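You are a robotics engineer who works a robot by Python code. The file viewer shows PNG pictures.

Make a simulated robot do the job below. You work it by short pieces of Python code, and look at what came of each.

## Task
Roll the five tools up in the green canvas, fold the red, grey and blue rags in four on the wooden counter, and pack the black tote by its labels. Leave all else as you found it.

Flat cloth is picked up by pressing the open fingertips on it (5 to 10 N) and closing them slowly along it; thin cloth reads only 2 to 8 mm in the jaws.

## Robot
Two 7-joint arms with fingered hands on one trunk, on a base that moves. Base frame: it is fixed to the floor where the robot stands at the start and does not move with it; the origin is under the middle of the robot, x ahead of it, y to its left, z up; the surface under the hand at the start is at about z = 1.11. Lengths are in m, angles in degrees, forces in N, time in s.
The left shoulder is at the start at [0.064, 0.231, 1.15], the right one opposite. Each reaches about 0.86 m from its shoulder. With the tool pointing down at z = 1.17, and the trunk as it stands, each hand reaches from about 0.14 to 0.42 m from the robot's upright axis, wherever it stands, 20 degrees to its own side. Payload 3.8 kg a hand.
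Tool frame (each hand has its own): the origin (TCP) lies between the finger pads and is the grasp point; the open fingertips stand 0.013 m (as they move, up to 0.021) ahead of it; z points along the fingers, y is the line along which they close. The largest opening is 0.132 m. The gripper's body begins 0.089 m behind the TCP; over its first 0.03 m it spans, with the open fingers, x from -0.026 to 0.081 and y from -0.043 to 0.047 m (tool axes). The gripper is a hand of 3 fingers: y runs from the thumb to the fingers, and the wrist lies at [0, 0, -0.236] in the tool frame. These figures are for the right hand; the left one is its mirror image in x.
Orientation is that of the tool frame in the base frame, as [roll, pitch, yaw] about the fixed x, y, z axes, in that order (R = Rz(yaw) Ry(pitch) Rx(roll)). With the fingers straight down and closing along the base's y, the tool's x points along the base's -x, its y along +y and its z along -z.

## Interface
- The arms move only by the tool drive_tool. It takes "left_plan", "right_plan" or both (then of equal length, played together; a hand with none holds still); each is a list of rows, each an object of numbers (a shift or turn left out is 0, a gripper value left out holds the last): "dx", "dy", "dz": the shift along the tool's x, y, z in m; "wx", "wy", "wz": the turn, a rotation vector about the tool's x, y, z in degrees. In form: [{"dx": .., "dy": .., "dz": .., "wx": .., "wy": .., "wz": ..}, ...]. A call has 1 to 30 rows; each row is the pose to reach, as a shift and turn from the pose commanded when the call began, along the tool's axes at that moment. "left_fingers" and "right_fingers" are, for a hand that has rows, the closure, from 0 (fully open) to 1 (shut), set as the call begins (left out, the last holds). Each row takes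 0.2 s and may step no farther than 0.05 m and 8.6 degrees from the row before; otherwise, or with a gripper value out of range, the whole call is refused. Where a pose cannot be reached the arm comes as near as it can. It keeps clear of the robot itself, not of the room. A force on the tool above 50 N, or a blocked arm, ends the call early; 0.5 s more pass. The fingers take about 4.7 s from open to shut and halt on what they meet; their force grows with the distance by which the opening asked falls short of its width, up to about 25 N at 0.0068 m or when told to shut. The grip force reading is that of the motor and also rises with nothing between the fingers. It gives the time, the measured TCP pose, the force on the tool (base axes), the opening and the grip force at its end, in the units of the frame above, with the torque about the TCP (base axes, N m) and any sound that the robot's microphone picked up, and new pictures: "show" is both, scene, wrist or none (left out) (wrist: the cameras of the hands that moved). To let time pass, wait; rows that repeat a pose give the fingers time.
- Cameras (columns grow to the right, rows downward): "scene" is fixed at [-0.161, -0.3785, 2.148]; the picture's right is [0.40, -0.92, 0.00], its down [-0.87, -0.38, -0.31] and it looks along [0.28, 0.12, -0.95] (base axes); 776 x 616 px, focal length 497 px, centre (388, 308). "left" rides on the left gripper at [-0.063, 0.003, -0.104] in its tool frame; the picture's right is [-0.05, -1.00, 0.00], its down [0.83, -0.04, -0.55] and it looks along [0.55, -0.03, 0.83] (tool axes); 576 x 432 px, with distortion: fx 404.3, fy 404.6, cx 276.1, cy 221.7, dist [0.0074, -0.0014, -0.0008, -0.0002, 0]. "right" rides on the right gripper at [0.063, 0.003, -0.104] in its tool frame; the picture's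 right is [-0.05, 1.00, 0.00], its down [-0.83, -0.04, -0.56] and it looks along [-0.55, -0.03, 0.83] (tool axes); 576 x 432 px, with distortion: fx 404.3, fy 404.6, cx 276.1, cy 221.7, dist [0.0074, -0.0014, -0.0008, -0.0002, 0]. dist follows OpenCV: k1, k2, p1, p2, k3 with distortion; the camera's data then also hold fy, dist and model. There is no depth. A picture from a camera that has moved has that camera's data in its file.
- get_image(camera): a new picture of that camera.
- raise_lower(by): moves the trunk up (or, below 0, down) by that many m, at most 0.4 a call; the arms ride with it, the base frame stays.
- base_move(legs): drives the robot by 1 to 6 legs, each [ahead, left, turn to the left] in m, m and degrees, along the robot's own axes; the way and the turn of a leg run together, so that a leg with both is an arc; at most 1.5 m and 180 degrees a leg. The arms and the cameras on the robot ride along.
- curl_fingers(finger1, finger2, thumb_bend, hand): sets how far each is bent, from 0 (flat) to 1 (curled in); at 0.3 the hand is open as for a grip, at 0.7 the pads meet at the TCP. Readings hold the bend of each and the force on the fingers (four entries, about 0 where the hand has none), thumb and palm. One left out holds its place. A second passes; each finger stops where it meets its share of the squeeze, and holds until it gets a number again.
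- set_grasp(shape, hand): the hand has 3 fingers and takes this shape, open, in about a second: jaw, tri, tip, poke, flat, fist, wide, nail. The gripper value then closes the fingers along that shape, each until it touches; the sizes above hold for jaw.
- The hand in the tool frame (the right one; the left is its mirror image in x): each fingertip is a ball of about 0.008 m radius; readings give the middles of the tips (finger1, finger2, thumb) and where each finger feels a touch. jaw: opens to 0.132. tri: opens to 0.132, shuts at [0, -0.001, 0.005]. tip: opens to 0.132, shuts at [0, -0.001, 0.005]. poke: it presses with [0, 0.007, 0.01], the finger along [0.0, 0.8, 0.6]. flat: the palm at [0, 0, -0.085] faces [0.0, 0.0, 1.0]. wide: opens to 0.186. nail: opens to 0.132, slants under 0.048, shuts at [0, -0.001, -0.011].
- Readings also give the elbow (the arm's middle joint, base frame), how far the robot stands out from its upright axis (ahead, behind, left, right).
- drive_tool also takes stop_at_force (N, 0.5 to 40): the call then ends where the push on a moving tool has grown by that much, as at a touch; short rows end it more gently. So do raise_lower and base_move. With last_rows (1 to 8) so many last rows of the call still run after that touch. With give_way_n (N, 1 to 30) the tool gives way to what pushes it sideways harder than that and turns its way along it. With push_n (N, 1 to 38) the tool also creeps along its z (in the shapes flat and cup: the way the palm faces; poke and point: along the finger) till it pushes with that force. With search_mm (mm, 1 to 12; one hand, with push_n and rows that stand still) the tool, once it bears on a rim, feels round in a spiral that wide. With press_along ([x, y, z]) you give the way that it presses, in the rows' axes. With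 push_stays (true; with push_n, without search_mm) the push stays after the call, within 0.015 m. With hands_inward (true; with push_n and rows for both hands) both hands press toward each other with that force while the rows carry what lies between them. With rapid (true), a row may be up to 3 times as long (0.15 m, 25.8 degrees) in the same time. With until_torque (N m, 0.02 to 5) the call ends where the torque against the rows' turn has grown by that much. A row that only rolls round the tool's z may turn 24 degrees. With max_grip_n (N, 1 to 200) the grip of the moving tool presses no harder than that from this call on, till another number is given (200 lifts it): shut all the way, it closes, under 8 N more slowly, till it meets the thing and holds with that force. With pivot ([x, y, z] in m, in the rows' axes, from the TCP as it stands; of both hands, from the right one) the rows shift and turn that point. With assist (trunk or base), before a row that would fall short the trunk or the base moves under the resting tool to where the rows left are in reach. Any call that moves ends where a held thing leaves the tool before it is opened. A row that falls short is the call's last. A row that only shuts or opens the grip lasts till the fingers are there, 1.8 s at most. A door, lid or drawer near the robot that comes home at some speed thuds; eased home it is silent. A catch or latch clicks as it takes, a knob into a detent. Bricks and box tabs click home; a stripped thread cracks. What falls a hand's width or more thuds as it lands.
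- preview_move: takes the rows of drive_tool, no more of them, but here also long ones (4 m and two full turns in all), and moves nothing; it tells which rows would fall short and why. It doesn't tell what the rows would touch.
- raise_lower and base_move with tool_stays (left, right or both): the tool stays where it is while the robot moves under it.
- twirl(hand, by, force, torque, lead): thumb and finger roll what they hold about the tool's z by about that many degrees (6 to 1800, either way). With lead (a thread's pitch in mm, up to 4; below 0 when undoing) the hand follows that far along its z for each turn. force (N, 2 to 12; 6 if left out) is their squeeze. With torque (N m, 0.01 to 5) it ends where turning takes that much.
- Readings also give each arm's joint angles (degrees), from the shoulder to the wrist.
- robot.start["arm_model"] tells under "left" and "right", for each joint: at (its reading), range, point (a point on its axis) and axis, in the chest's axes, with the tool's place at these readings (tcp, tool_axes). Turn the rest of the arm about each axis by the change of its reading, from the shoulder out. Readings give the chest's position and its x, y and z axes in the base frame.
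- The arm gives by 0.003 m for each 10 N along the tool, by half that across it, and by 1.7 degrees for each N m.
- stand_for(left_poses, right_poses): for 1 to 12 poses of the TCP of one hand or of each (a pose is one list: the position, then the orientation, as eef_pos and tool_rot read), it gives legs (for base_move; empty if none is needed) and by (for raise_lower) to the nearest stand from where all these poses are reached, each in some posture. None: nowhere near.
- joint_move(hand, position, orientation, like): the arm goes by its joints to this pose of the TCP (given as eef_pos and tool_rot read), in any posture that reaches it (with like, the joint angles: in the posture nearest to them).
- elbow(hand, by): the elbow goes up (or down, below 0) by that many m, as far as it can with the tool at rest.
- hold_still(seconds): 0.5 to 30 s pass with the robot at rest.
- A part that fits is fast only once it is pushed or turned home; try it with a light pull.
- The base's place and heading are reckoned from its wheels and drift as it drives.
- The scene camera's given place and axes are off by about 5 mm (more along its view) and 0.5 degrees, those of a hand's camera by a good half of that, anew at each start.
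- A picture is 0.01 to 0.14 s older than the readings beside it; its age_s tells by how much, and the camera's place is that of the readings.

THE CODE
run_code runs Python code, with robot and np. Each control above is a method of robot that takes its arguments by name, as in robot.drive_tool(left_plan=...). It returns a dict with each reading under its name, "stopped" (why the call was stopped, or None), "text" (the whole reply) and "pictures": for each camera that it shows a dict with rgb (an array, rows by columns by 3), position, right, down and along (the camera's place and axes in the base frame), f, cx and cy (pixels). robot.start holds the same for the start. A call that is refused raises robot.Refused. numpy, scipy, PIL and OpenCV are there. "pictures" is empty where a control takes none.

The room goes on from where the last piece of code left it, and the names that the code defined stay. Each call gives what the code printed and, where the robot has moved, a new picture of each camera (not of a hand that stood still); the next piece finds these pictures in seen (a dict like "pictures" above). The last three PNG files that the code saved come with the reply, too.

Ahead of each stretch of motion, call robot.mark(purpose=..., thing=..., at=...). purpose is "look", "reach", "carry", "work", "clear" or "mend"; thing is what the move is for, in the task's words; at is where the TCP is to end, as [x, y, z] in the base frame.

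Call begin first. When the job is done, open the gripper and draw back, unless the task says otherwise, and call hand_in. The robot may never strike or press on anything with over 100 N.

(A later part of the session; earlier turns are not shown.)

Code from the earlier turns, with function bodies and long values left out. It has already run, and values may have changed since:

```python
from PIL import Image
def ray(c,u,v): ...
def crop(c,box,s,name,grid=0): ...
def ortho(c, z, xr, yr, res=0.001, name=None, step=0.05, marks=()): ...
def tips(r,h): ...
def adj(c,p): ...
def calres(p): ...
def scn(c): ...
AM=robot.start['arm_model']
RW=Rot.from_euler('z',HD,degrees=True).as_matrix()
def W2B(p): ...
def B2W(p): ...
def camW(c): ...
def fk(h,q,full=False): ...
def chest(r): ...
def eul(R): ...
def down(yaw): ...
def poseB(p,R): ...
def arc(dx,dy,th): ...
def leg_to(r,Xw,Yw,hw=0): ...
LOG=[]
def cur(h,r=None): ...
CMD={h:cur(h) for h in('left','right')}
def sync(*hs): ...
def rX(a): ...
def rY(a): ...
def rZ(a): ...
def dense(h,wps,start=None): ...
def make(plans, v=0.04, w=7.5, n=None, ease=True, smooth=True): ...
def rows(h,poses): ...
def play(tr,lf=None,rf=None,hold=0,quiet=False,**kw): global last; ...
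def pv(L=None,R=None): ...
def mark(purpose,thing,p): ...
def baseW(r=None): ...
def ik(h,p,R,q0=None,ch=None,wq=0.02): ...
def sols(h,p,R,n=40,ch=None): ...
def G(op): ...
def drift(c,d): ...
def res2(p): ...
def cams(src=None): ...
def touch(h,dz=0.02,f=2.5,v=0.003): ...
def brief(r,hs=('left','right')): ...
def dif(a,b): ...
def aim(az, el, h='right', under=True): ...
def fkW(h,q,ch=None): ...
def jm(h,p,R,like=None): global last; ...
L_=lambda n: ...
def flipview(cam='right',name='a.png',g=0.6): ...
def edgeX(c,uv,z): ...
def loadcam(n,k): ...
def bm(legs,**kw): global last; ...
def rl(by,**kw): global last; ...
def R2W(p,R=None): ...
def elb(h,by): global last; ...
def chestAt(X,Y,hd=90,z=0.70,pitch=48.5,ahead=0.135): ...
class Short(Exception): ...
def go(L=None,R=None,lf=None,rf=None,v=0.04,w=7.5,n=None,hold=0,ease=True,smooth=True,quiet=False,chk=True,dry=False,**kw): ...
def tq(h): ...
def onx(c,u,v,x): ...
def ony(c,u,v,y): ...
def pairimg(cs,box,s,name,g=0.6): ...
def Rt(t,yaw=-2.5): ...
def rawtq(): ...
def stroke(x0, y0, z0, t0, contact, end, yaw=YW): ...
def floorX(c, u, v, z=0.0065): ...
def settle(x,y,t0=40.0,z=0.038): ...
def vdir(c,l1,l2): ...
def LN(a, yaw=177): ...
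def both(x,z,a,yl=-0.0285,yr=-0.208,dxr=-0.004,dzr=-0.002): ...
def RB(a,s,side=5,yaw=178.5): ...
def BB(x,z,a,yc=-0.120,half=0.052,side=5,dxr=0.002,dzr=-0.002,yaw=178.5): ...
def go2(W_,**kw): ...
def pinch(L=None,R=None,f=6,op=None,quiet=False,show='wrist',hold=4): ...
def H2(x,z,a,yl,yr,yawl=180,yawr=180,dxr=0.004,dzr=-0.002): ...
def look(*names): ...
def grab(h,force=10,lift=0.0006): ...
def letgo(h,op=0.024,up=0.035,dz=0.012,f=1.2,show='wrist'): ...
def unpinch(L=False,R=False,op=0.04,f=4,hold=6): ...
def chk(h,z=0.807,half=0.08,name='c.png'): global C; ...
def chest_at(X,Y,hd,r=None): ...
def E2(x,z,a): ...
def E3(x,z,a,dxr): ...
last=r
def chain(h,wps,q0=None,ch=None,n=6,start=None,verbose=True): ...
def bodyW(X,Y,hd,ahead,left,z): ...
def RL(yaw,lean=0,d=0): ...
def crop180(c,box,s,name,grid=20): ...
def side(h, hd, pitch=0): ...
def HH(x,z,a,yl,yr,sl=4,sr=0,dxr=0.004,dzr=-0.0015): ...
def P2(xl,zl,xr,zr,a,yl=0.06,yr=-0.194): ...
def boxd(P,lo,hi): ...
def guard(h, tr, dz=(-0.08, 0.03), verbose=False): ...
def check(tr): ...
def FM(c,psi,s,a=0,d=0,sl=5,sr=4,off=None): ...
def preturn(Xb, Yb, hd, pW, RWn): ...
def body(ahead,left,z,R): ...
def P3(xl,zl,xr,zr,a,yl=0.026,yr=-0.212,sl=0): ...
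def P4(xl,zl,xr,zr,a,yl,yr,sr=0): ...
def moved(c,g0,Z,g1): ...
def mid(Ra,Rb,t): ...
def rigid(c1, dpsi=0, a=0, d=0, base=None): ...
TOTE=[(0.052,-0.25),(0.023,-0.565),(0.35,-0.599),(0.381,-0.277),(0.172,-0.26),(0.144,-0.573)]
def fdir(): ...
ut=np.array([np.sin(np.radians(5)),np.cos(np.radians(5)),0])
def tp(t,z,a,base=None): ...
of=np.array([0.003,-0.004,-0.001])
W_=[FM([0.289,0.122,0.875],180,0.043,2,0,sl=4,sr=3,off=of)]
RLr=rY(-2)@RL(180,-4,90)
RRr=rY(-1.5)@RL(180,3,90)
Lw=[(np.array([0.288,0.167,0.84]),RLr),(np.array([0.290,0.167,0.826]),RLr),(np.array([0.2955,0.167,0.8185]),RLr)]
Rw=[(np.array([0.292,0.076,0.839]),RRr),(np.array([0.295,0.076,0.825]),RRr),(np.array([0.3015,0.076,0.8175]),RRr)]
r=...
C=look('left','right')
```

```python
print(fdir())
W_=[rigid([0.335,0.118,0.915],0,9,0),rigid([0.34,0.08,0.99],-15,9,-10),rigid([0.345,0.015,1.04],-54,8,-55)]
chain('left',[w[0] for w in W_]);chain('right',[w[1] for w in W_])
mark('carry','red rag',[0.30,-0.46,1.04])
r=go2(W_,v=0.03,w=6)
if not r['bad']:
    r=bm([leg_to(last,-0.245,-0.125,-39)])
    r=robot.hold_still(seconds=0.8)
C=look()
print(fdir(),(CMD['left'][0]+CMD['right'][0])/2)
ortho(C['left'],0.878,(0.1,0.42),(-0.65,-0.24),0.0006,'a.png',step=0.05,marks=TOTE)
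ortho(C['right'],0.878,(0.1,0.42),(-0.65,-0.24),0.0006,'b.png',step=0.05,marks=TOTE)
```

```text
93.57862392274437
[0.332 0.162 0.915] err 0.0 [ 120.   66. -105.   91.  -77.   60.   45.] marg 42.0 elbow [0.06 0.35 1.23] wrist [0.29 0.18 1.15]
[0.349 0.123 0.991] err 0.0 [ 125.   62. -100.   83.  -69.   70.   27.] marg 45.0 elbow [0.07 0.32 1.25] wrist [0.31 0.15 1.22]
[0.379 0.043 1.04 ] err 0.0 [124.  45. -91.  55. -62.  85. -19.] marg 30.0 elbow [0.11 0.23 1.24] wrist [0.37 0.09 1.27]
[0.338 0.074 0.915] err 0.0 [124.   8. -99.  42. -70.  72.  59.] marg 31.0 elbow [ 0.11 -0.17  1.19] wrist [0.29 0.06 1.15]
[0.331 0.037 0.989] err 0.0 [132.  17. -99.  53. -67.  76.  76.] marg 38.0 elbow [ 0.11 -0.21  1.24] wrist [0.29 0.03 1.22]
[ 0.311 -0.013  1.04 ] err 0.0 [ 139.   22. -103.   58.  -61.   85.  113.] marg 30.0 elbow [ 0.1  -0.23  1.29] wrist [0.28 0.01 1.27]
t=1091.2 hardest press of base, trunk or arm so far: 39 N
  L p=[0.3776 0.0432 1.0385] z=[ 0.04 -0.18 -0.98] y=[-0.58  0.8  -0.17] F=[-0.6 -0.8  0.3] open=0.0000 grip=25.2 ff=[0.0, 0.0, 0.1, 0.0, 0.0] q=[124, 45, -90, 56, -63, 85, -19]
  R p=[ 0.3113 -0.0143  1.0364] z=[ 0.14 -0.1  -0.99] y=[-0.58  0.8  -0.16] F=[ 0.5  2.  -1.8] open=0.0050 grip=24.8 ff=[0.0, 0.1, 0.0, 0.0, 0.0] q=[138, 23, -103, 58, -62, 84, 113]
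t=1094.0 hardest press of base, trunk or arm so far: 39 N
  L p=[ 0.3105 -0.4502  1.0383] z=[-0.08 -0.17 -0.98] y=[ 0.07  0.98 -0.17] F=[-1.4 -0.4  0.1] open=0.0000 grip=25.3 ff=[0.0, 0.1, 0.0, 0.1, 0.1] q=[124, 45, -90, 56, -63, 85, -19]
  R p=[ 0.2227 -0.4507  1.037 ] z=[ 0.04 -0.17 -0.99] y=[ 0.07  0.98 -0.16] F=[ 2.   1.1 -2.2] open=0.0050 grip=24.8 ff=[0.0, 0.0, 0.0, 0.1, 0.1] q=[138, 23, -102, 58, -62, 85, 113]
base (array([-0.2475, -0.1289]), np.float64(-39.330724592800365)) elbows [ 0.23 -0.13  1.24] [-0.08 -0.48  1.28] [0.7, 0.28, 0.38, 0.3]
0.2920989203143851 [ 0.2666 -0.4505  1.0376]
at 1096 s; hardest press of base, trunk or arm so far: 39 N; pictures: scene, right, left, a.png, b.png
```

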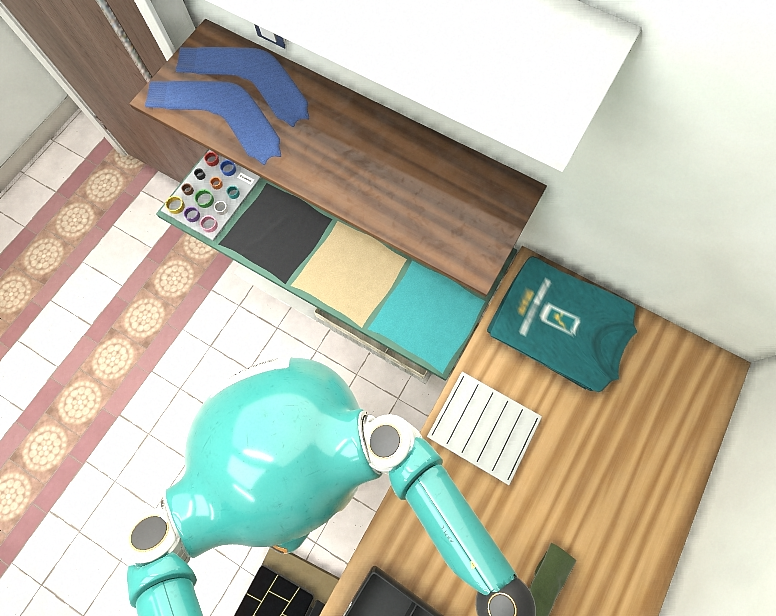

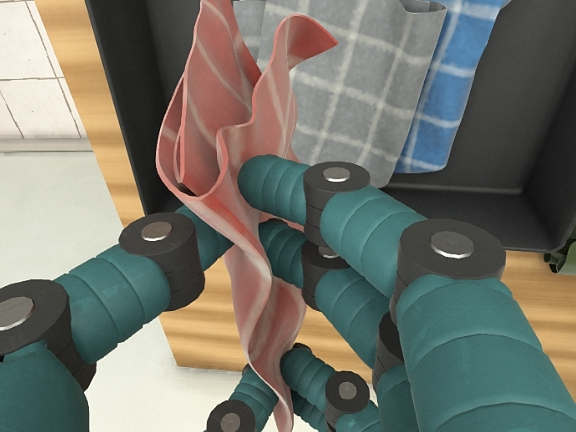

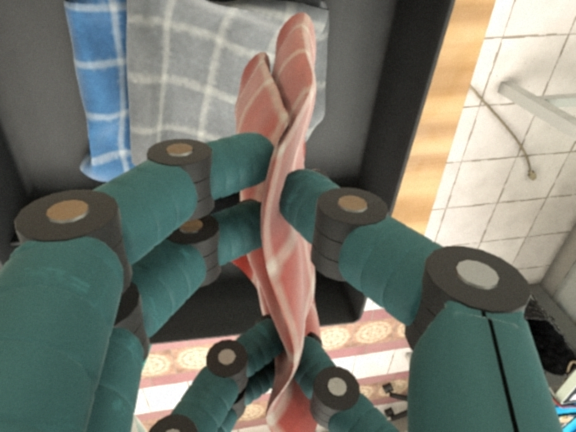

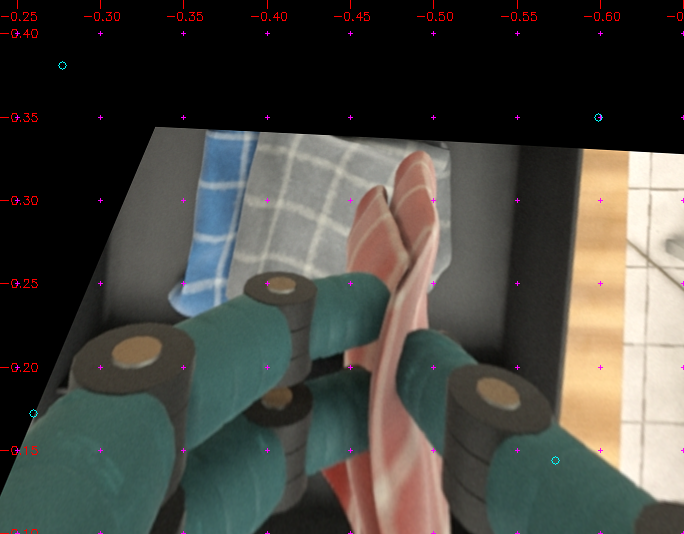

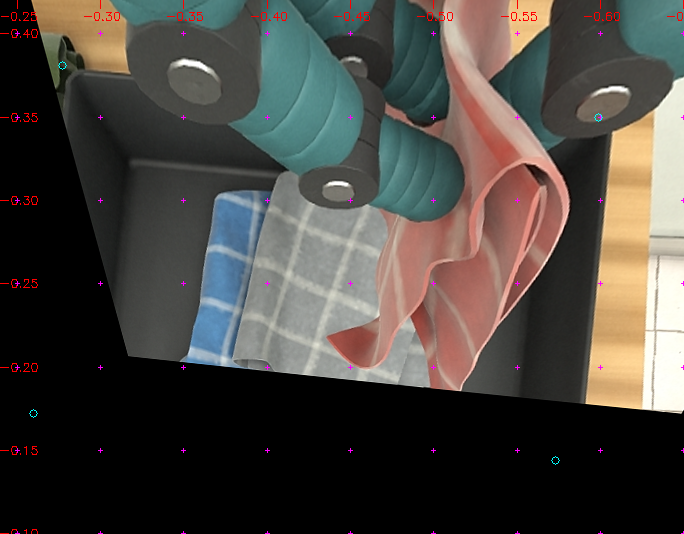

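```python
B1=(CMD['left'],CMD['right'])
cT=np.array([0.269,-0.485,0])
def tq(t,z,a,dpsi=-3,base=None): return rigid(cT+ut*t+[0,0,z],dpsi,a,-95,base=base or B1)
Wq=[tq(0.115,1.0,-8),tq(0.112,0.968,-10),tq(0.085,0.945,-12),tq(0.04,0.905,-13),tq(-0.005,0.862,-14)]
for st in [None,(-0.21,-0.122,-45),(-0.205,-0.125,-48)]:
    print(st)
    ch=chest_at(*st) if st else None
    chain('left',[w[0] for w in Wq],ch=ch,start=Wq[0][0]);chain('right',[w[1] for w in Wq],ch=ch,start=Wq[0][1])
print(Wq[-1][0][1][:,2],Wq[-1][1][1][:,2])
```

```text
None
[ 0.323 -0.373  1.001] err 0.0 [122.  54. -93.  68. -65.  87. -20.] marg 28.0 elbow [ 0.25 -0.08  1.24] wrist [ 0.34 -0.37  1.24]
[ 0.323 -0.376  0.969] err 0.0 [120.  51. -95.  67. -66.  86. -19.] marg 29.0 elbow [ 0.25 -0.09  1.22] wrist [ 0.34 -0.38  1.2 ]
[ 0.32  -0.403  0.946] err 0.0 [118.  44. -95.  59. -66.  87. -21.] marg 28.0 elbow [ 0.24 -0.13  1.21] wrist [ 0.34 -0.41  1.18]
[ 0.316 -0.447  0.906] err 0.0 [115.  31. -96.  40. -67.  87. -27.] marg 28.0 elbow [ 0.21 -0.19  1.17] wrist [ 0.33 -0.46  1.14]
[ 0.312 -0.492  0.863] err 10.5 [110.  13. -93.  11. -70.  88. -37.] marg 9.0 elbow [ 0.15 -0.25  1.12] wrist [ 0.32 -0.5   1.1 ]
[ 0.235 -0.368  0.999] err 0.0 [ 135.   17. -100.   57.  -58.   80.  121.] marg 35.0 elbow [-0.06 -0.46  1.26] wrist [ 0.23 -0.36  1.24]
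[ 0.235 -0.371  0.967] err 0.0 [ 132.   17. -100.   60.  -59.   76.  121.] marg 38.0 elbow [-0.06 -0.47  1.25] wrist [ 0.22 -0.37  1.2 ]
[ 0.233 -0.398  0.944] err 0.0 [ 129.   20. -101.   61.  -60.   74.  119.] marg 41.0 elbow [-0.06 -0.49  1.23] wrist [ 0.22 -0.41  1.18]
[ 0.229 -0.443  0.904] err 0.0 [ 124.   23. -102.   60.  -61.   71.  114.] marg 44.0 elbow [-0.07 -0.52  1.21] wrist [ 0.22 -0.46  1.14]
[ 0.225 -0.488  0.861] err 0.0 [ 118.   25. -103.   56.  -62.   68.  107.] marg 44.0 elbow [-0.07 -0.53  1.18] wrist [ 0.21 -0.51  1.1 ]
(-0.21, -0.122, -45)
[ 0.323 -0.373  1.001] err 0.0 [123.  64. -94.  84. -65.  84.  -9.] marg 31.0 elbow [ 0.31 -0.07  1.25] wrist [ 0.34 -0.37  1.24]
[ 0.323 -0.376  0.969] err 0.0 [120.  61. -96.  83. -66.  83.  -9.] marg 32.0 elbow [ 0.31 -0.08  1.24] wrist [ 0.34 -0.38  1.2 ]
[ 0.32  -0.403  0.946] err 0.0 [119.  54. -96.  76. -67.  83. -10.] marg 32.0 elbow [ 0.3  -0.12  1.22] wrist [ 0.34 -0.41  1.18]
[ 0.316 -0.447  0.906] err 0.0 [115.  44. -97.  62. -67.  82. -13.] marg 33.0 elbow [ 0.28 -0.17  1.19] wrist [ 0.33 -0.46  1.14]
[ 0.312 -0.492  0.863] err 0.0 [111.  30. -97.  41. -67.  84. -20.] marg 31.0 elbow [ 0.24 -0.23  1.15] wrist [ 0.33 -0.51  1.1 ]
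[ 0.235 -0.368  0.999] err 0.0 [137.  16. -98.  64. -58.  78. 122.] marg 33.0 elbow [-0.05 -0.46  1.27] wrist [ 0.23 -0.36  1.24]
[ 0.235 -0.371  0.967] err 0.0 [134.  17. -99.  66. -59.  75. 122.] marg 36.0 elbow [-0.05 -0.47  1.26] wrist [ 0.22 -0.37  1.2 ]
[ 0.233 -0.398  0.944] err 0.0 [ 130.   20. -100.   66.  -60.   72.  119.] marg 40.0 elbow [-0.06 -0.49  1.24] wrist [ 0.22 -0.41  1.18]
[ 0.229 -0.443  0.904] err 0.0 [ 125.   22. -102.   65.  -62.   69.  114.] marg 45.0 elbow [-0.07 -0.52  1.21] wrist [ 0.22 -0.46  1.14]
[ 0.225 -0.488  0.861] err 0.0 [ 119.   24. -103.   61.  -63.   67.  107.] marg 44.0 elbow [-0.07 -0.54  1.18] wrist [ 0.21 -0.51  1.1 ]
(-0.205, -0.125, -48)
[ 0.323 -0.373  1.001] err 0.0 [123.  69. -95.  89. -65.  84.  -7.] marg 31.0 elbow [ 0.32 -0.07  1.25] wrist [ 0.34 -0.37  1.24]
[ 0.323 -0.376  0.969] err 0.0 [120.  67. -96.  88. -67.  82.  -6.] marg 33.0 elbow [ 0.32 -0.08  1.24] wrist [ 0.34 -0.38  1.2 ]
[ 0.32  -0.403  0.946] err 0.0 [119.  60. -97.  82. -67.  82.  -7.] marg 33.0 elbow [ 0.31 -0.12  1.23] wrist [ 0.34 -0.41  1.18]
[ 0.316 -0.447  0.906] err 0.0 [115.  50. -97.  70. -68.  81.  -9.] marg 34.0 elbow [ 0.3  -0.17  1.2 ] wrist [ 0.33 -0.46  1.14]
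[ 0.312 -0.492  0.863] err 0.0 [111.  37. -98.  52. -68.  81. -14.] marg 34.0 elbow [ 0.27 -0.23  1.16] wrist [ 0.33 -0.51  1.1 ]
[ 0.235 -0.368  0.999] err 0.0 [138.  13. -97.  61. -58.  79. 121.] marg 32.0 elbow [-0.06 -0.45  1.27] wrist [ 0.23 -0.36  1.24]
[ 0.235 -0.371  0.967] err 0.0 [134.  13. -98.  63. -59.  75. 121.] marg 36.0 elbow [-0.06 -0.47  1.25] wrist [ 0.22 -0.37  1.2 ]
[ 0.233 -0.398  0.944] err 0.0 [131.  16. -99.  64. -60.  73. 118.] marg 39.0 elbow [-0.06 -0.49  1.24] wrist [ 0.22 -0.41  1.18]
[ 0.229 -0.443  0.904] err 0.0 [ 125.   18. -101.   62.  -62.   70.  113.] marg 41.0 elbow [-0.07 -0.51  1.21] wrist [ 0.22 -0.46  1.14]
[ 0.225 -0.488  0.861] err 0.0 [ 119.   20. -102.   58.  -63.   68.  106.] marg 43.0 elbow [-0.07 -0.53  1.18] wrist [ 0.21 -0.51  1.1 ]
[-0.0711  0.0794 -0.9943] [ 0.0516  0.0743 -0.9959]
at 1096 s; hardest press of base, trunk or arm so far: 39 N; pictures: none, as the robot has not moved
```

```python
Wq=[tq(0.128,1.005,-8),tq(0.136,0.968,-11),tq(0.112,0.947,-13),tq(0.066,0.903,-14),tq(0.020,0.858,-15)]
chain('left',[w[0] for w in Wq]);chain('right',[w[1] for w in Wq])
mark('carry','red rag',Wq[-1][0][0])
r=go2(Wq,v=0.017,hold=1,show='wrist')
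```

```text
[ 0.324 -0.36   1.006] err 0.0 [122.  56. -93.  71. -65.  87. -19.] marg 28.0 elbow [ 0.26 -0.07  1.24] wrist [ 0.34 -0.35  1.24]
[ 0.325 -0.352  0.969] err 0.0 [120.  55. -95.  72. -66.  86. -19.] marg 29.0 elbow [ 0.26 -0.07  1.23] wrist [ 0.34 -0.36  1.2 ]
[ 0.323 -0.376  0.948] err 0.0 [118.  49. -96.  65. -67.  86. -20.] marg 29.0 elbow [ 0.25 -0.11  1.21] wrist [ 0.34 -0.39  1.18]
[ 0.319 -0.422  0.904] err 0.0 [115.  37. -96.  50. -67.  86. -23.] marg 29.0 elbow [ 0.23 -0.16  1.18] wrist [ 0.34 -0.44  1.14]
[ 0.315 -0.467  0.859] err 1.4 [110.  14. -96.  11. -68.  90. -38.] marg 9.0 elbow [ 0.15 -0.25  1.12] wrist [ 0.33 -0.49  1.09]
[ 0.236 -0.355  1.004] err 0.0 [136.  15. -99.  56. -58.  81. 122.] marg 34.0 elbow [-0.05 -0.45  1.26] wrist [ 0.23 -0.35  1.24]
[ 0.237 -0.347  0.967] err 0.0 [133.  15. -99.  59. -58.  76. 123.] marg 37.0 elbow [-0.05 -0.46  1.24] wrist [ 0.23 -0.35  1.2 ]
[ 0.235 -0.371  0.946] err 0.0 [ 129.   18. -100.   61.  -59.   73.  121.] marg 41.0 elbow [-0.06 -0.48  1.23] wrist [ 0.22 -0.38  1.18]
[ 0.231 -0.417  0.902] err 0.0 [ 124.   22. -102.   61.  -61.   70.  116.] marg 45.0 elbow [-0.06 -0.51  1.21] wrist [ 0.22 -0.43  1.14]
[ 0.227 -0.463  0.857] err 0.0 [ 118.   24. -103.   58.  -62.   67.  110.] marg 44.0 elbow [-0.07 -0.53  1.18] wrist [ 0.21 -0.48  1.09]
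t=1101.1 hardest press of base, trunk or arm so far: 39 N
  L p=[ 0.3127 -0.4657  0.859 ] z=[-0.07  0.09 -0.99] y=[0.13 0.99 0.09] F=[-0.5 -0.3  0.2] open=0.0000 grip=25.2 ff=[0.0, 0.0, 0.0, 0.0, 0.0] q=[108, 14, -80, 12, -84, 92, -38]
  R p=[ 0.2269 -0.4626  0.8568] z=[ 0.05  0.09 -0.99] y=[0.13 0.99 0.09] F=[ 1.7  1.4 -2.2] open=0.0047 grip=25.1 ff=[0.1, 0.1, 0.1, 0.0, 0.0] q=[117, 23, -102, 58, -63, 67, 110]
at 1101 s; hardest press of base, trunk or arm so far: 39 N; pictures: scene, right, left
```

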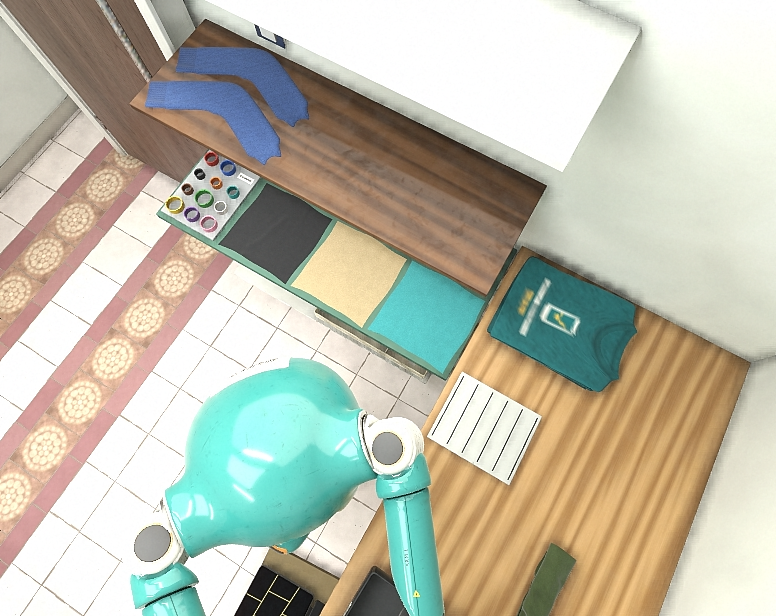

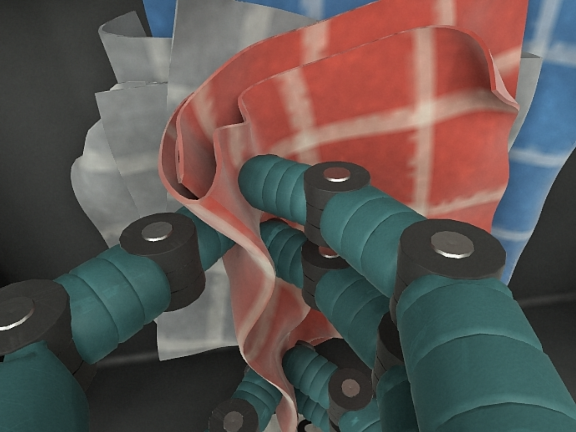

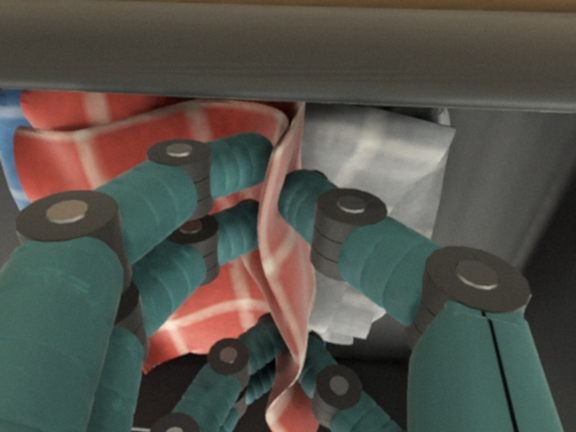

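```python
mark('clear','red rag',[0.31,-0.42,0.99])
w=tq(0.020,0.860,-14)
r=go(L=[w[0]],R=[w[1]],lf=G(0.05),rf=G(0.056),n=2,hold=5,quiet=True)
print(r['left_wrist_force'],r['right_wrist_force'])
W_=[tq(0.020,0.90,-11),tq(0.075,0.995,-9)]
r=go2(W_,v=0.02,hold=3,show='wrist')
C=look('left','right')
ortho(C['left'],0.835,(0.13,0.39),(-0.58,-0.28),0.0004,'a.png',step=0.02)
ortho(C['right'],0.835,(0.13,0.39),(-0.58,-0.28),0.0004,'b.png',step=0.02)
```

```text
[-0.3, -0.3, 0.2] [1.4, -0.7, -1.9]
t=1105.2 hardest press of base, trunk or arm so far: 39 N
  L p=[ 0.3183 -0.4116  0.9963] z=[-0.08 -0.01 -1.  ] y=[ 0.13  0.99 -0.02] F=[ 0.4 -0.2  0.2] open=0.0508 grip=0.0 ff=[0.0, 0.0, 0.0, 0.1, 0.0] q=[114, 44, -76, 57, -78, 96, -19]
  R p=[ 0.2316 -0.408   0.9945] z=[ 0.04 -0.01 -1.  ] y=[ 0.13  0.99 -0.01] F=[ 0.   0.8 -2.1] open=0.0560 grip=0.1 ff=[0.0, 0.0, 0.1, 0.0, 0.0] q=[132, 21, -99, 58, -60, 80, 118]
at 1105 s; hardest press of base, trunk or arm so far: 39 N; pictures: scene, right, left, a.png, b.png
```

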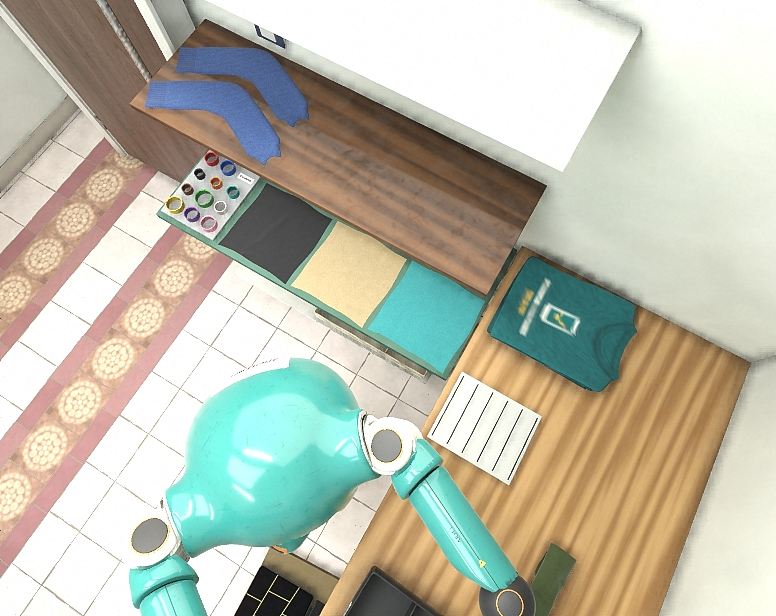

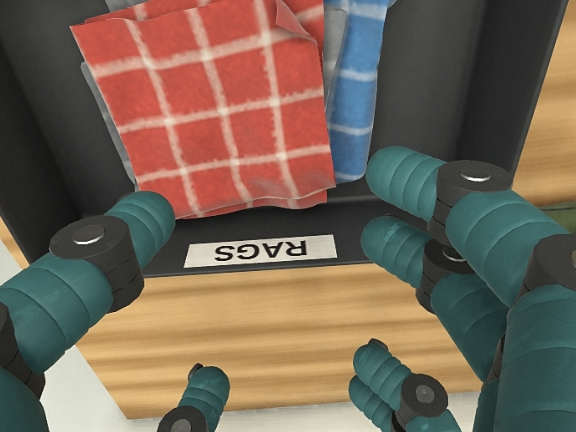

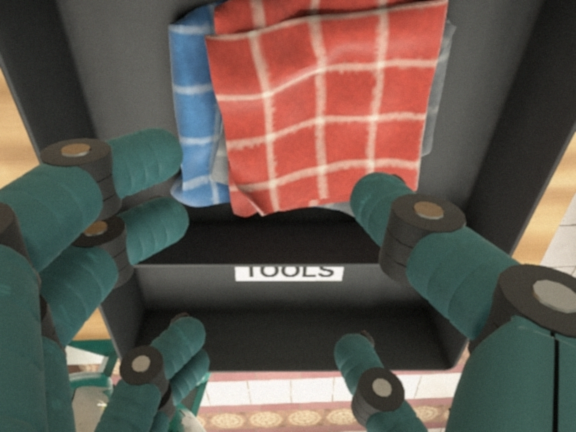

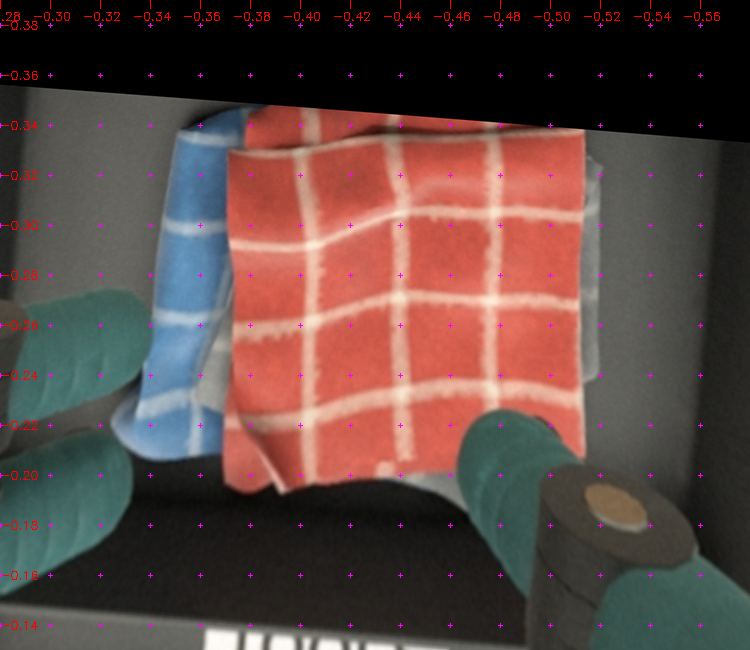

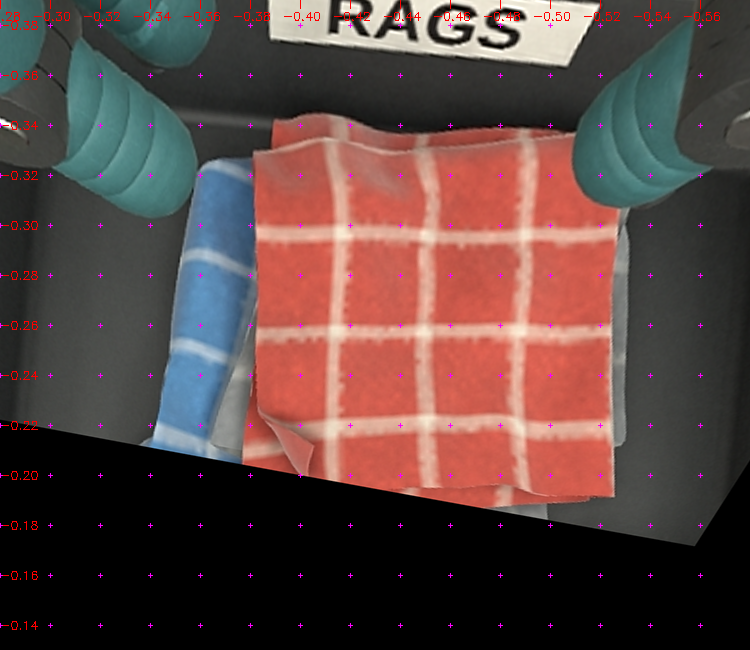

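```python
Cnow=C
crop(C['left'],(80,230,500,400),2.6,'a.png',20)
for i,r_ in enumerate(LOG[-32:]):
    if r_.get('pictures'): print(len(LOG)-32+i,round(r_['time_s']),list(r_['pictures']),cur('left',r_)[0].round(3))
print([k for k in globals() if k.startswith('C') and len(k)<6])
```

```text
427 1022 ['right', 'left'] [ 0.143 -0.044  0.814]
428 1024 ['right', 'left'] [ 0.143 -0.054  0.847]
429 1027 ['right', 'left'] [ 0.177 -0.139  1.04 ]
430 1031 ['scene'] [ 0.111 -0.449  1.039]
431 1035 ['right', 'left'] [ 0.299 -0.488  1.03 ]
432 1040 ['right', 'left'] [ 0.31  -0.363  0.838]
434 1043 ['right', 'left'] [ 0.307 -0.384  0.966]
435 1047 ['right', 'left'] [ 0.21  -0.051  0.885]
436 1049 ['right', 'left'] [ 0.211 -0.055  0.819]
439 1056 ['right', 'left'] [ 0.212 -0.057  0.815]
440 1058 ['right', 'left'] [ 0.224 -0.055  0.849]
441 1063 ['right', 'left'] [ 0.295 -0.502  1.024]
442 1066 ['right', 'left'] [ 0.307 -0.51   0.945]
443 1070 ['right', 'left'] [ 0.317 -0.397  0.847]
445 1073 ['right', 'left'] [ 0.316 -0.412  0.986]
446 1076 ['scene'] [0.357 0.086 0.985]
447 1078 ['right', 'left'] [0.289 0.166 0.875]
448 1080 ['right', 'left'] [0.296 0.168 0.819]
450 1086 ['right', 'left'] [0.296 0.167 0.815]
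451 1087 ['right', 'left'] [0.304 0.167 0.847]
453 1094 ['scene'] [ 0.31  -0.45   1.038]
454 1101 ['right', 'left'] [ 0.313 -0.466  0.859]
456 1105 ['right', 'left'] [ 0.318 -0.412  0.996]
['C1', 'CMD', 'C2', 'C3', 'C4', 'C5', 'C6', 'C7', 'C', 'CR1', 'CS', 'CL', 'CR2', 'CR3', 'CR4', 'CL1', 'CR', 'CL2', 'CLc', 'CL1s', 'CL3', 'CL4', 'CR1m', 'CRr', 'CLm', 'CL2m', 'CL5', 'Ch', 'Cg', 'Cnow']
at 1105 s; hardest press of base, trunk or arm so far: 39 N; pictures: a.png
```

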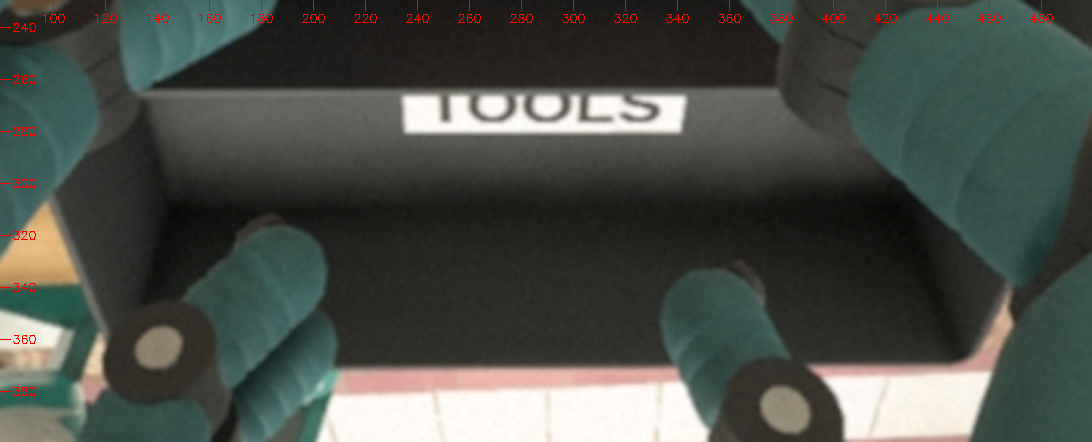

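```python
def toolpt(r_,h,u,v,x):
    c=cams(r_['pictures'])[h]; p,R=cur(h,r_); o,d=ray(c,u,v); o=R.T@(o-p); d=R.T@d; return (o+d*(x-o[0])/d[0]).round(4)
for idx,pts in [(456,[('f dist',477,178,.022),('f out',513,178,.022),('f mid',570,258,.024),('t dist',90,235,.011),('t out',52,240,.011)]),
                (435,[('f dist',438,173,.022),('f out',474,173,.022),('f mid',556,256,.024),('f mid in',497,256,.024),('t dist',124,231,.011),('t out',87,237,.011),('t mid',-10,318,.012)]),
                (448,[('f dist',430,172,.022),('f mid',550,254,.024),('f mid in',493,252,.024),('t dist',128,230,.011),('t mid',-2,312,.012)]),
                (451,[('f dist',338,174,.022),('f mid',454,246,.024),('f mid out',508,250,.024),('t dist',156,231,.011),('t mid',8,314,.012)])]:
    print(idx,LOG[idx]['right_opening'],LOG[idx]['right_fingertips'])
    for n,u_,v_,x in pts: print('   ',n,toolpt(LOG[idx],'right',u_,v_,x))
```

```text
456 0.056 [[0.0118, 0.0356, 0.0056], [-0.0124, 0.0356, 0.0045], [0.0001, -0.0371, 0.004]]
    f dist [ 0.022   0.0427 -0.0299]
    f out [ 0.022   0.0497 -0.0307]
    f mid [ 0.024   0.0438 -0.0586]
    t dist [ 0.011  -0.0422 -0.0284]
    t out [ 0.011  -0.0504 -0.0298]
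435 0.036 [[0.0121, 0.0258, 0.0047], [-0.0121, 0.0266, 0.005], [0.0005, -0.0268, 0.0037]]
    f dist [ 0.022   0.0356 -0.0276]
    f out [ 0.022   0.0428 -0.0283]
    f mid [ 0.024   0.0419 -0.0585]
    f mid in [ 0.024   0.0338 -0.0579]
    t dist [ 0.011  -0.0342 -0.0281]
    t out [ 0.011  -0.0421 -0.0299]
    t mid [ 0.012  -0.049  -0.0549]
448 0.032 [[0.0121, 0.0236, 0.0046], [-0.0125, 0.023, 0.0049], [0.0004, -0.0249, 0.0037]]
    f dist [ 0.022   0.0345 -0.0265]
    f mid [ 0.024   0.0418 -0.0577]
    f mid in [ 0.024   0.0341 -0.0567]
    t dist [ 0.011  -0.0333 -0.0273]
    t mid [ 0.012  -0.0484 -0.0532]
451 0.0053 [[0.0125, -0.0001, 0.0029], [-0.0123, 0.001, 0.0053], [0.0, -0.0161, 0.003]]
    f dist [ 0.022   0.0151 -0.0258]
    f mid [ 0.024   0.0289 -0.0551]
    f mid out [ 0.024   0.0363 -0.0566]
    t dist [ 0.011  -0.0265 -0.0286]
    t mid [ 0.012  -0.0462 -0.0541]
at 1105 s; hardest press of base, trunk or arm so far: 39 N; pictures: none, as the robot has not moved
```

```python
seen_=set()
for i,r_ in enumerate(LOG):
    try:
        tt=tuple(np.round(r_['trunk travel left (down, up)'],2))
    except Exception: continue
    if tt in seen_: continue
    seen_.add(tt); cp,cR=chest(r_); b,hh=baseW(r_); d_=rZ(-hh)@(B2W(cp)-np.r_[b,0])
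    sh=rZ(-hh)@(B2W(cp)+RW.T@cR@np.array(AM['left']['point'][1])-np.r_[b,0])
    print(i,tt,'chest',d_.round(3),'pitch %.1f'%np.degrees(np.arcsin(-cR[2,0])),'shoulder',sh.round(3))
for i,r_ in enumerate(LOG):
    try:
        (a,Ra),(b,Rb)=cur('left',r_),cur('right',r_)
        if 0.02<r_['left_opening']<0.08 and 0.02<r_['right_opening']<0.08 and abs(a[0]-b[0])<0.02 and abs(a[1]-b[1]-0.115)<0.02 and i<330 and i>240:
            print(i,round(r_['time_s']),baseW(r_)[0].round(3),a.round(4),Ra[:,2].round(2),b.round(4),Rb[:,2].round(2),r_['left_opening'],r_['right_opening'],r_['left_finger_force'],r_['right_finger_force'],list(r_.get('pictures') or []))
    except Exception as e: pass
```

```text
0 (np.float64(-0.42), np.float64(0.06)) chest [ 0.025 -0.     1.126] pitch 20.4 shoulder [0.065 0.231 1.151]
44 (np.float64(-0.02), np.float64(0.46)) chest [ 0.131 -0.     0.725] pitch 47.6 shoulder [0.177 0.231 0.729]
455 (np.float64(-0.43), np.float64(0.06)) chest [0.025 0.002 1.129] pitch 19.9 shoulder [0.064 0.234 1.154]
267 568 [-0.264 -0.115] [ 0.2617 -0.0605  0.8335] [-0.35  0.01 -0.94] [ 0.258  -0.182   0.8314] [-0.35  0.01 -0.94] 0.0695 0.0693 0.1 0.1 []
268 569 [-0.264 -0.115] [ 0.2618 -0.0603  0.8297] [-0.34  0.02 -0.94] [ 0.2579 -0.1817  0.8262] [-0.35  0.02 -0.94] 0.0695 0.069 0.2 0.1 ['right', 'left']
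269 570 [-0.264 -0.115] [ 0.2614 -0.0602  0.8282] [-0.34  0.02 -0.94] [ 0.2579 -0.1818  0.8261] [-0.35  0.02 -0.94] 0.0695 0.0693 0.0 0.0 []
270 572 [-0.264 -0.115] [ 0.29   -0.0604  0.8277] [-0.34  0.02 -0.94] [ 0.288  -0.1814  0.8261] [-0.35  0.01 -0.94] 0.0705 0.0705 0.0 0.0 ['right', 'left']
271 575 [-0.264 -0.115] [ 0.3105 -0.0607  0.8253] [-0.29  0.01 -0.96] [ 0.3095 -0.1815  0.8243] [-0.29  0.01 -0.96] 0.0693 0.0705 0.1 0.0 ['right', 'left']
276 585 [-0.264 -0.115] [ 0.2696 -0.0572  0.857 ] [-0. -0. -1.] [ 0.2805 -0.1832  0.8551] [-0.01  0.   -1.  ] 0.0752 0.0752 0.1 0.0 ['right', 'left']
277 587 [-0.264 -0.115] [ 0.2771 -0.0601  0.8156] [-0.  0. -1.] [ 0.2923 -0.178   0.8138] [ 0. -0. -1.] 0.0752 0.0752 0.1 0.0 ['right', 'left']
278 589 [-0.264 -0.115] [ 0.277  -0.0604  0.8142] [-0.  0. -1.] [ 0.292  -0.1776  0.813 ] [-0. -0. -1.] 0.0367 0.0333 4.2 3.8 ['right', 'left']
279 591 [-0.264 -0.115] [ 0.2766 -0.0606  0.8154] [-0.01  0.   -1.  ] [ 0.2918 -0.1776  0.8131] [ 0.  0. -1.] 0.0307 0.0243 4.8 1.2 []
280 593 [-0.264 -0.115] [ 0.2786 -0.0604  0.845 ] [-0.01  0.   -1.  ] [ 0.2918 -0.178   0.8435] [ 0.  0. -1.] 0.0278 0.0248 0.0 0.0 ['right', 'left']
281 594 [-0.264 -0.115] [ 0.2785 -0.0595  0.8431] [ 0. -0. -1.] [ 0.2919 -0.1758  0.8417] [ 0.  0. -1.] 0.0688 0.07 0.0 0.0 []
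282 596 [-0.264 -0.115] [ 0.2772 -0.0603  0.8136] [ 0. -0. -1.] [ 0.2921 -0.1746  0.8116] [ 0. -0. -1.] 0.069 0.0703 0.1 0.0 ['right', 'left']
288 611 [-0.264 -0.115] [ 0.4192 -0.0598  0.8255] [ 0.14  0.   -0.99] [ 0.4256 -0.1728  0.8259] [ 0.14  0.   -0.99] 0.0522 0.0462 0.0 0.0 ['right', 'left']
289 613 [-0.264 -0.115] [ 0.4005 -0.0594  0.89  ] [ 0.14  0.   -0.99] [ 0.4064 -0.173   0.8912] [ 0.14  0.   -0.99] 0.0522 0.0462 0.0 0.0 ['right', 'left']
at 1105 s; hardest press of base, trunk or arm so far: 39 N; pictures: none, as the robot has not moved
```

```python
for i in range(282,291):
    r_=LOG[i]; (a,Ra),(b,Rb)=cur('left',r_),cur('right',r_)
    print(i,round(r_['time_s']),a.round(4),b.round(4),r_['left_opening'],r_['right_opening'],r_['left_finger_force'],r_['right_finger_force'],r_['left_fingertips'][0],r_['left_fingertips'][2],r_['right_fingertips'][0],r_['right_fingertips'][2],list(r_.get('pictures') or []),r_['left_joint angles'][3],r_['right_joint angles'][3])
ims=[np.hstack([LOG[i]['pictures']['left']['rgb'],LOG[i]['pictures']['right']['rgb']]) for i in range(282,290) if LOG[i].get('pictures') and 'left' in LOG[i]['pictures']]
print(len(ims))
Image.fromarray(np.vstack(ims[:3])).save('a.png'); Image.fromarray(np.vstack(ims[3:6])).save('b.png')
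if len(ims)>6: Image.fromarray(np.vstack(ims[6:9])).save('c.png')
```

```text
282 596 [ 0.2772 -0.0603  0.8136] [ 0.2921 -0.1746  0.8116] 0.069 0.0703 0.1 0.0 [-0.0114, 0.0426, 0.005] [-0.0006, -0.0442, 0.0035] [0.0125, 0.0433, 0.0052] [0.0002, -0.0439, 0.0041] ['right', 'left'] 80.4 77.8
283 599 [ 0.2761 -0.0598  0.8137] [ 0.2918 -0.1744  0.8119] 0.0432 0.0158 0.0 0.1 [-0.0122, 0.0237, 0.0062] [-0.0001, -0.0375, 0.0049] [0.0118, 0.0133, 0.0059] [0.0, -0.02, 0.005] ['right', 'left'] 80.6 77.8
284 600 [ 0.2766 -0.0597  0.8136] [ 0.292  -0.1744  0.8121] 0.0432 0.016 5.7 6.2 [-0.0118, 0.0163, 0.0059] [0.0009, -0.043, 0.0047] [0.0118, 0.0133, 0.0059] [0.0, -0.02, 0.005] [] 80.6 77.8
285 604 [ 0.2773 -0.0596  0.8381] [ 0.292  -0.1736  0.8371] 0.0318 0.0065 6.0 6.1 [-0.012, 0.0102, 0.0058] [0.0004, -0.0362, 0.0044] [0.0115, 0.0064, 0.0057] [-0.0001, -0.0109, 0.003] ['right', 'left'] 81.5 78.9
286 605 [ 0.2897 -0.0598  0.8855] [ 0.2992 -0.1743  0.8843] 0.0318 0.0065 6.3 6.4 [-0.012, 0.0102, 0.0058] [-0.0002, -0.0371, 0.0047] [0.0115, 0.0064, 0.0057] [-0.0001, -0.0109, 0.003] ['right', 'left'] 78.9 77.9
287 609 [ 0.4191 -0.0596  0.8228] [ 0.4258 -0.173   0.8241] 0.02 0.0075 5.4 5.2 [-0.0116, 0.0008, 0.0031] [-0.0004, -0.0272, 0.0029] [0.0125, 0.0035, 0.0028] [0.0005, -0.0124, 0.0029] ['right', 'left'] 31.3 30.2
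288 611 [ 0.4192 -0.0598  0.8255] [ 0.4256 -0.1728  0.8259] 0.0522 0.0462 0.0 0.0 [-0.0129, 0.0328, 0.0049] [0.0006, -0.0341, 0.0038] [0.0123, 0.0307, 0.0044] [0.0003, -0.0318, 0.0038] ['right', 'left'] 32.1 31.3
289 613 [ 0.4005 -0.0594  0.89  ] [ 0.4064 -0.173   0.8912] 0.0522 0.0462 0.0 0.0 [-0.0129, 0.0328, 0.0049] [0.0006, -0.0341, 0.0038] [0.0123, 0.0307, 0.0044] [0.0003, -0.0318, 0.0038] ['right', 'left'] 48.6 48.4
290 616 [0.2649 0.1152 1.2163] [ 0.1402 -0.3904  1.0019] 0.04 0.0395 0.0 0.1 [-0.0124, 0.0283, 0.0066] [-0.0001, -0.0291, 0.0039] [0.0119, 0.0271, 0.0056] [-0.0004, -0.0292, 0.004] [] 83.4 122.8
7
at 1105 s; hardest press of base, trunk or arm so far: 39 N; pictures: a.png, b.png, c.png
```

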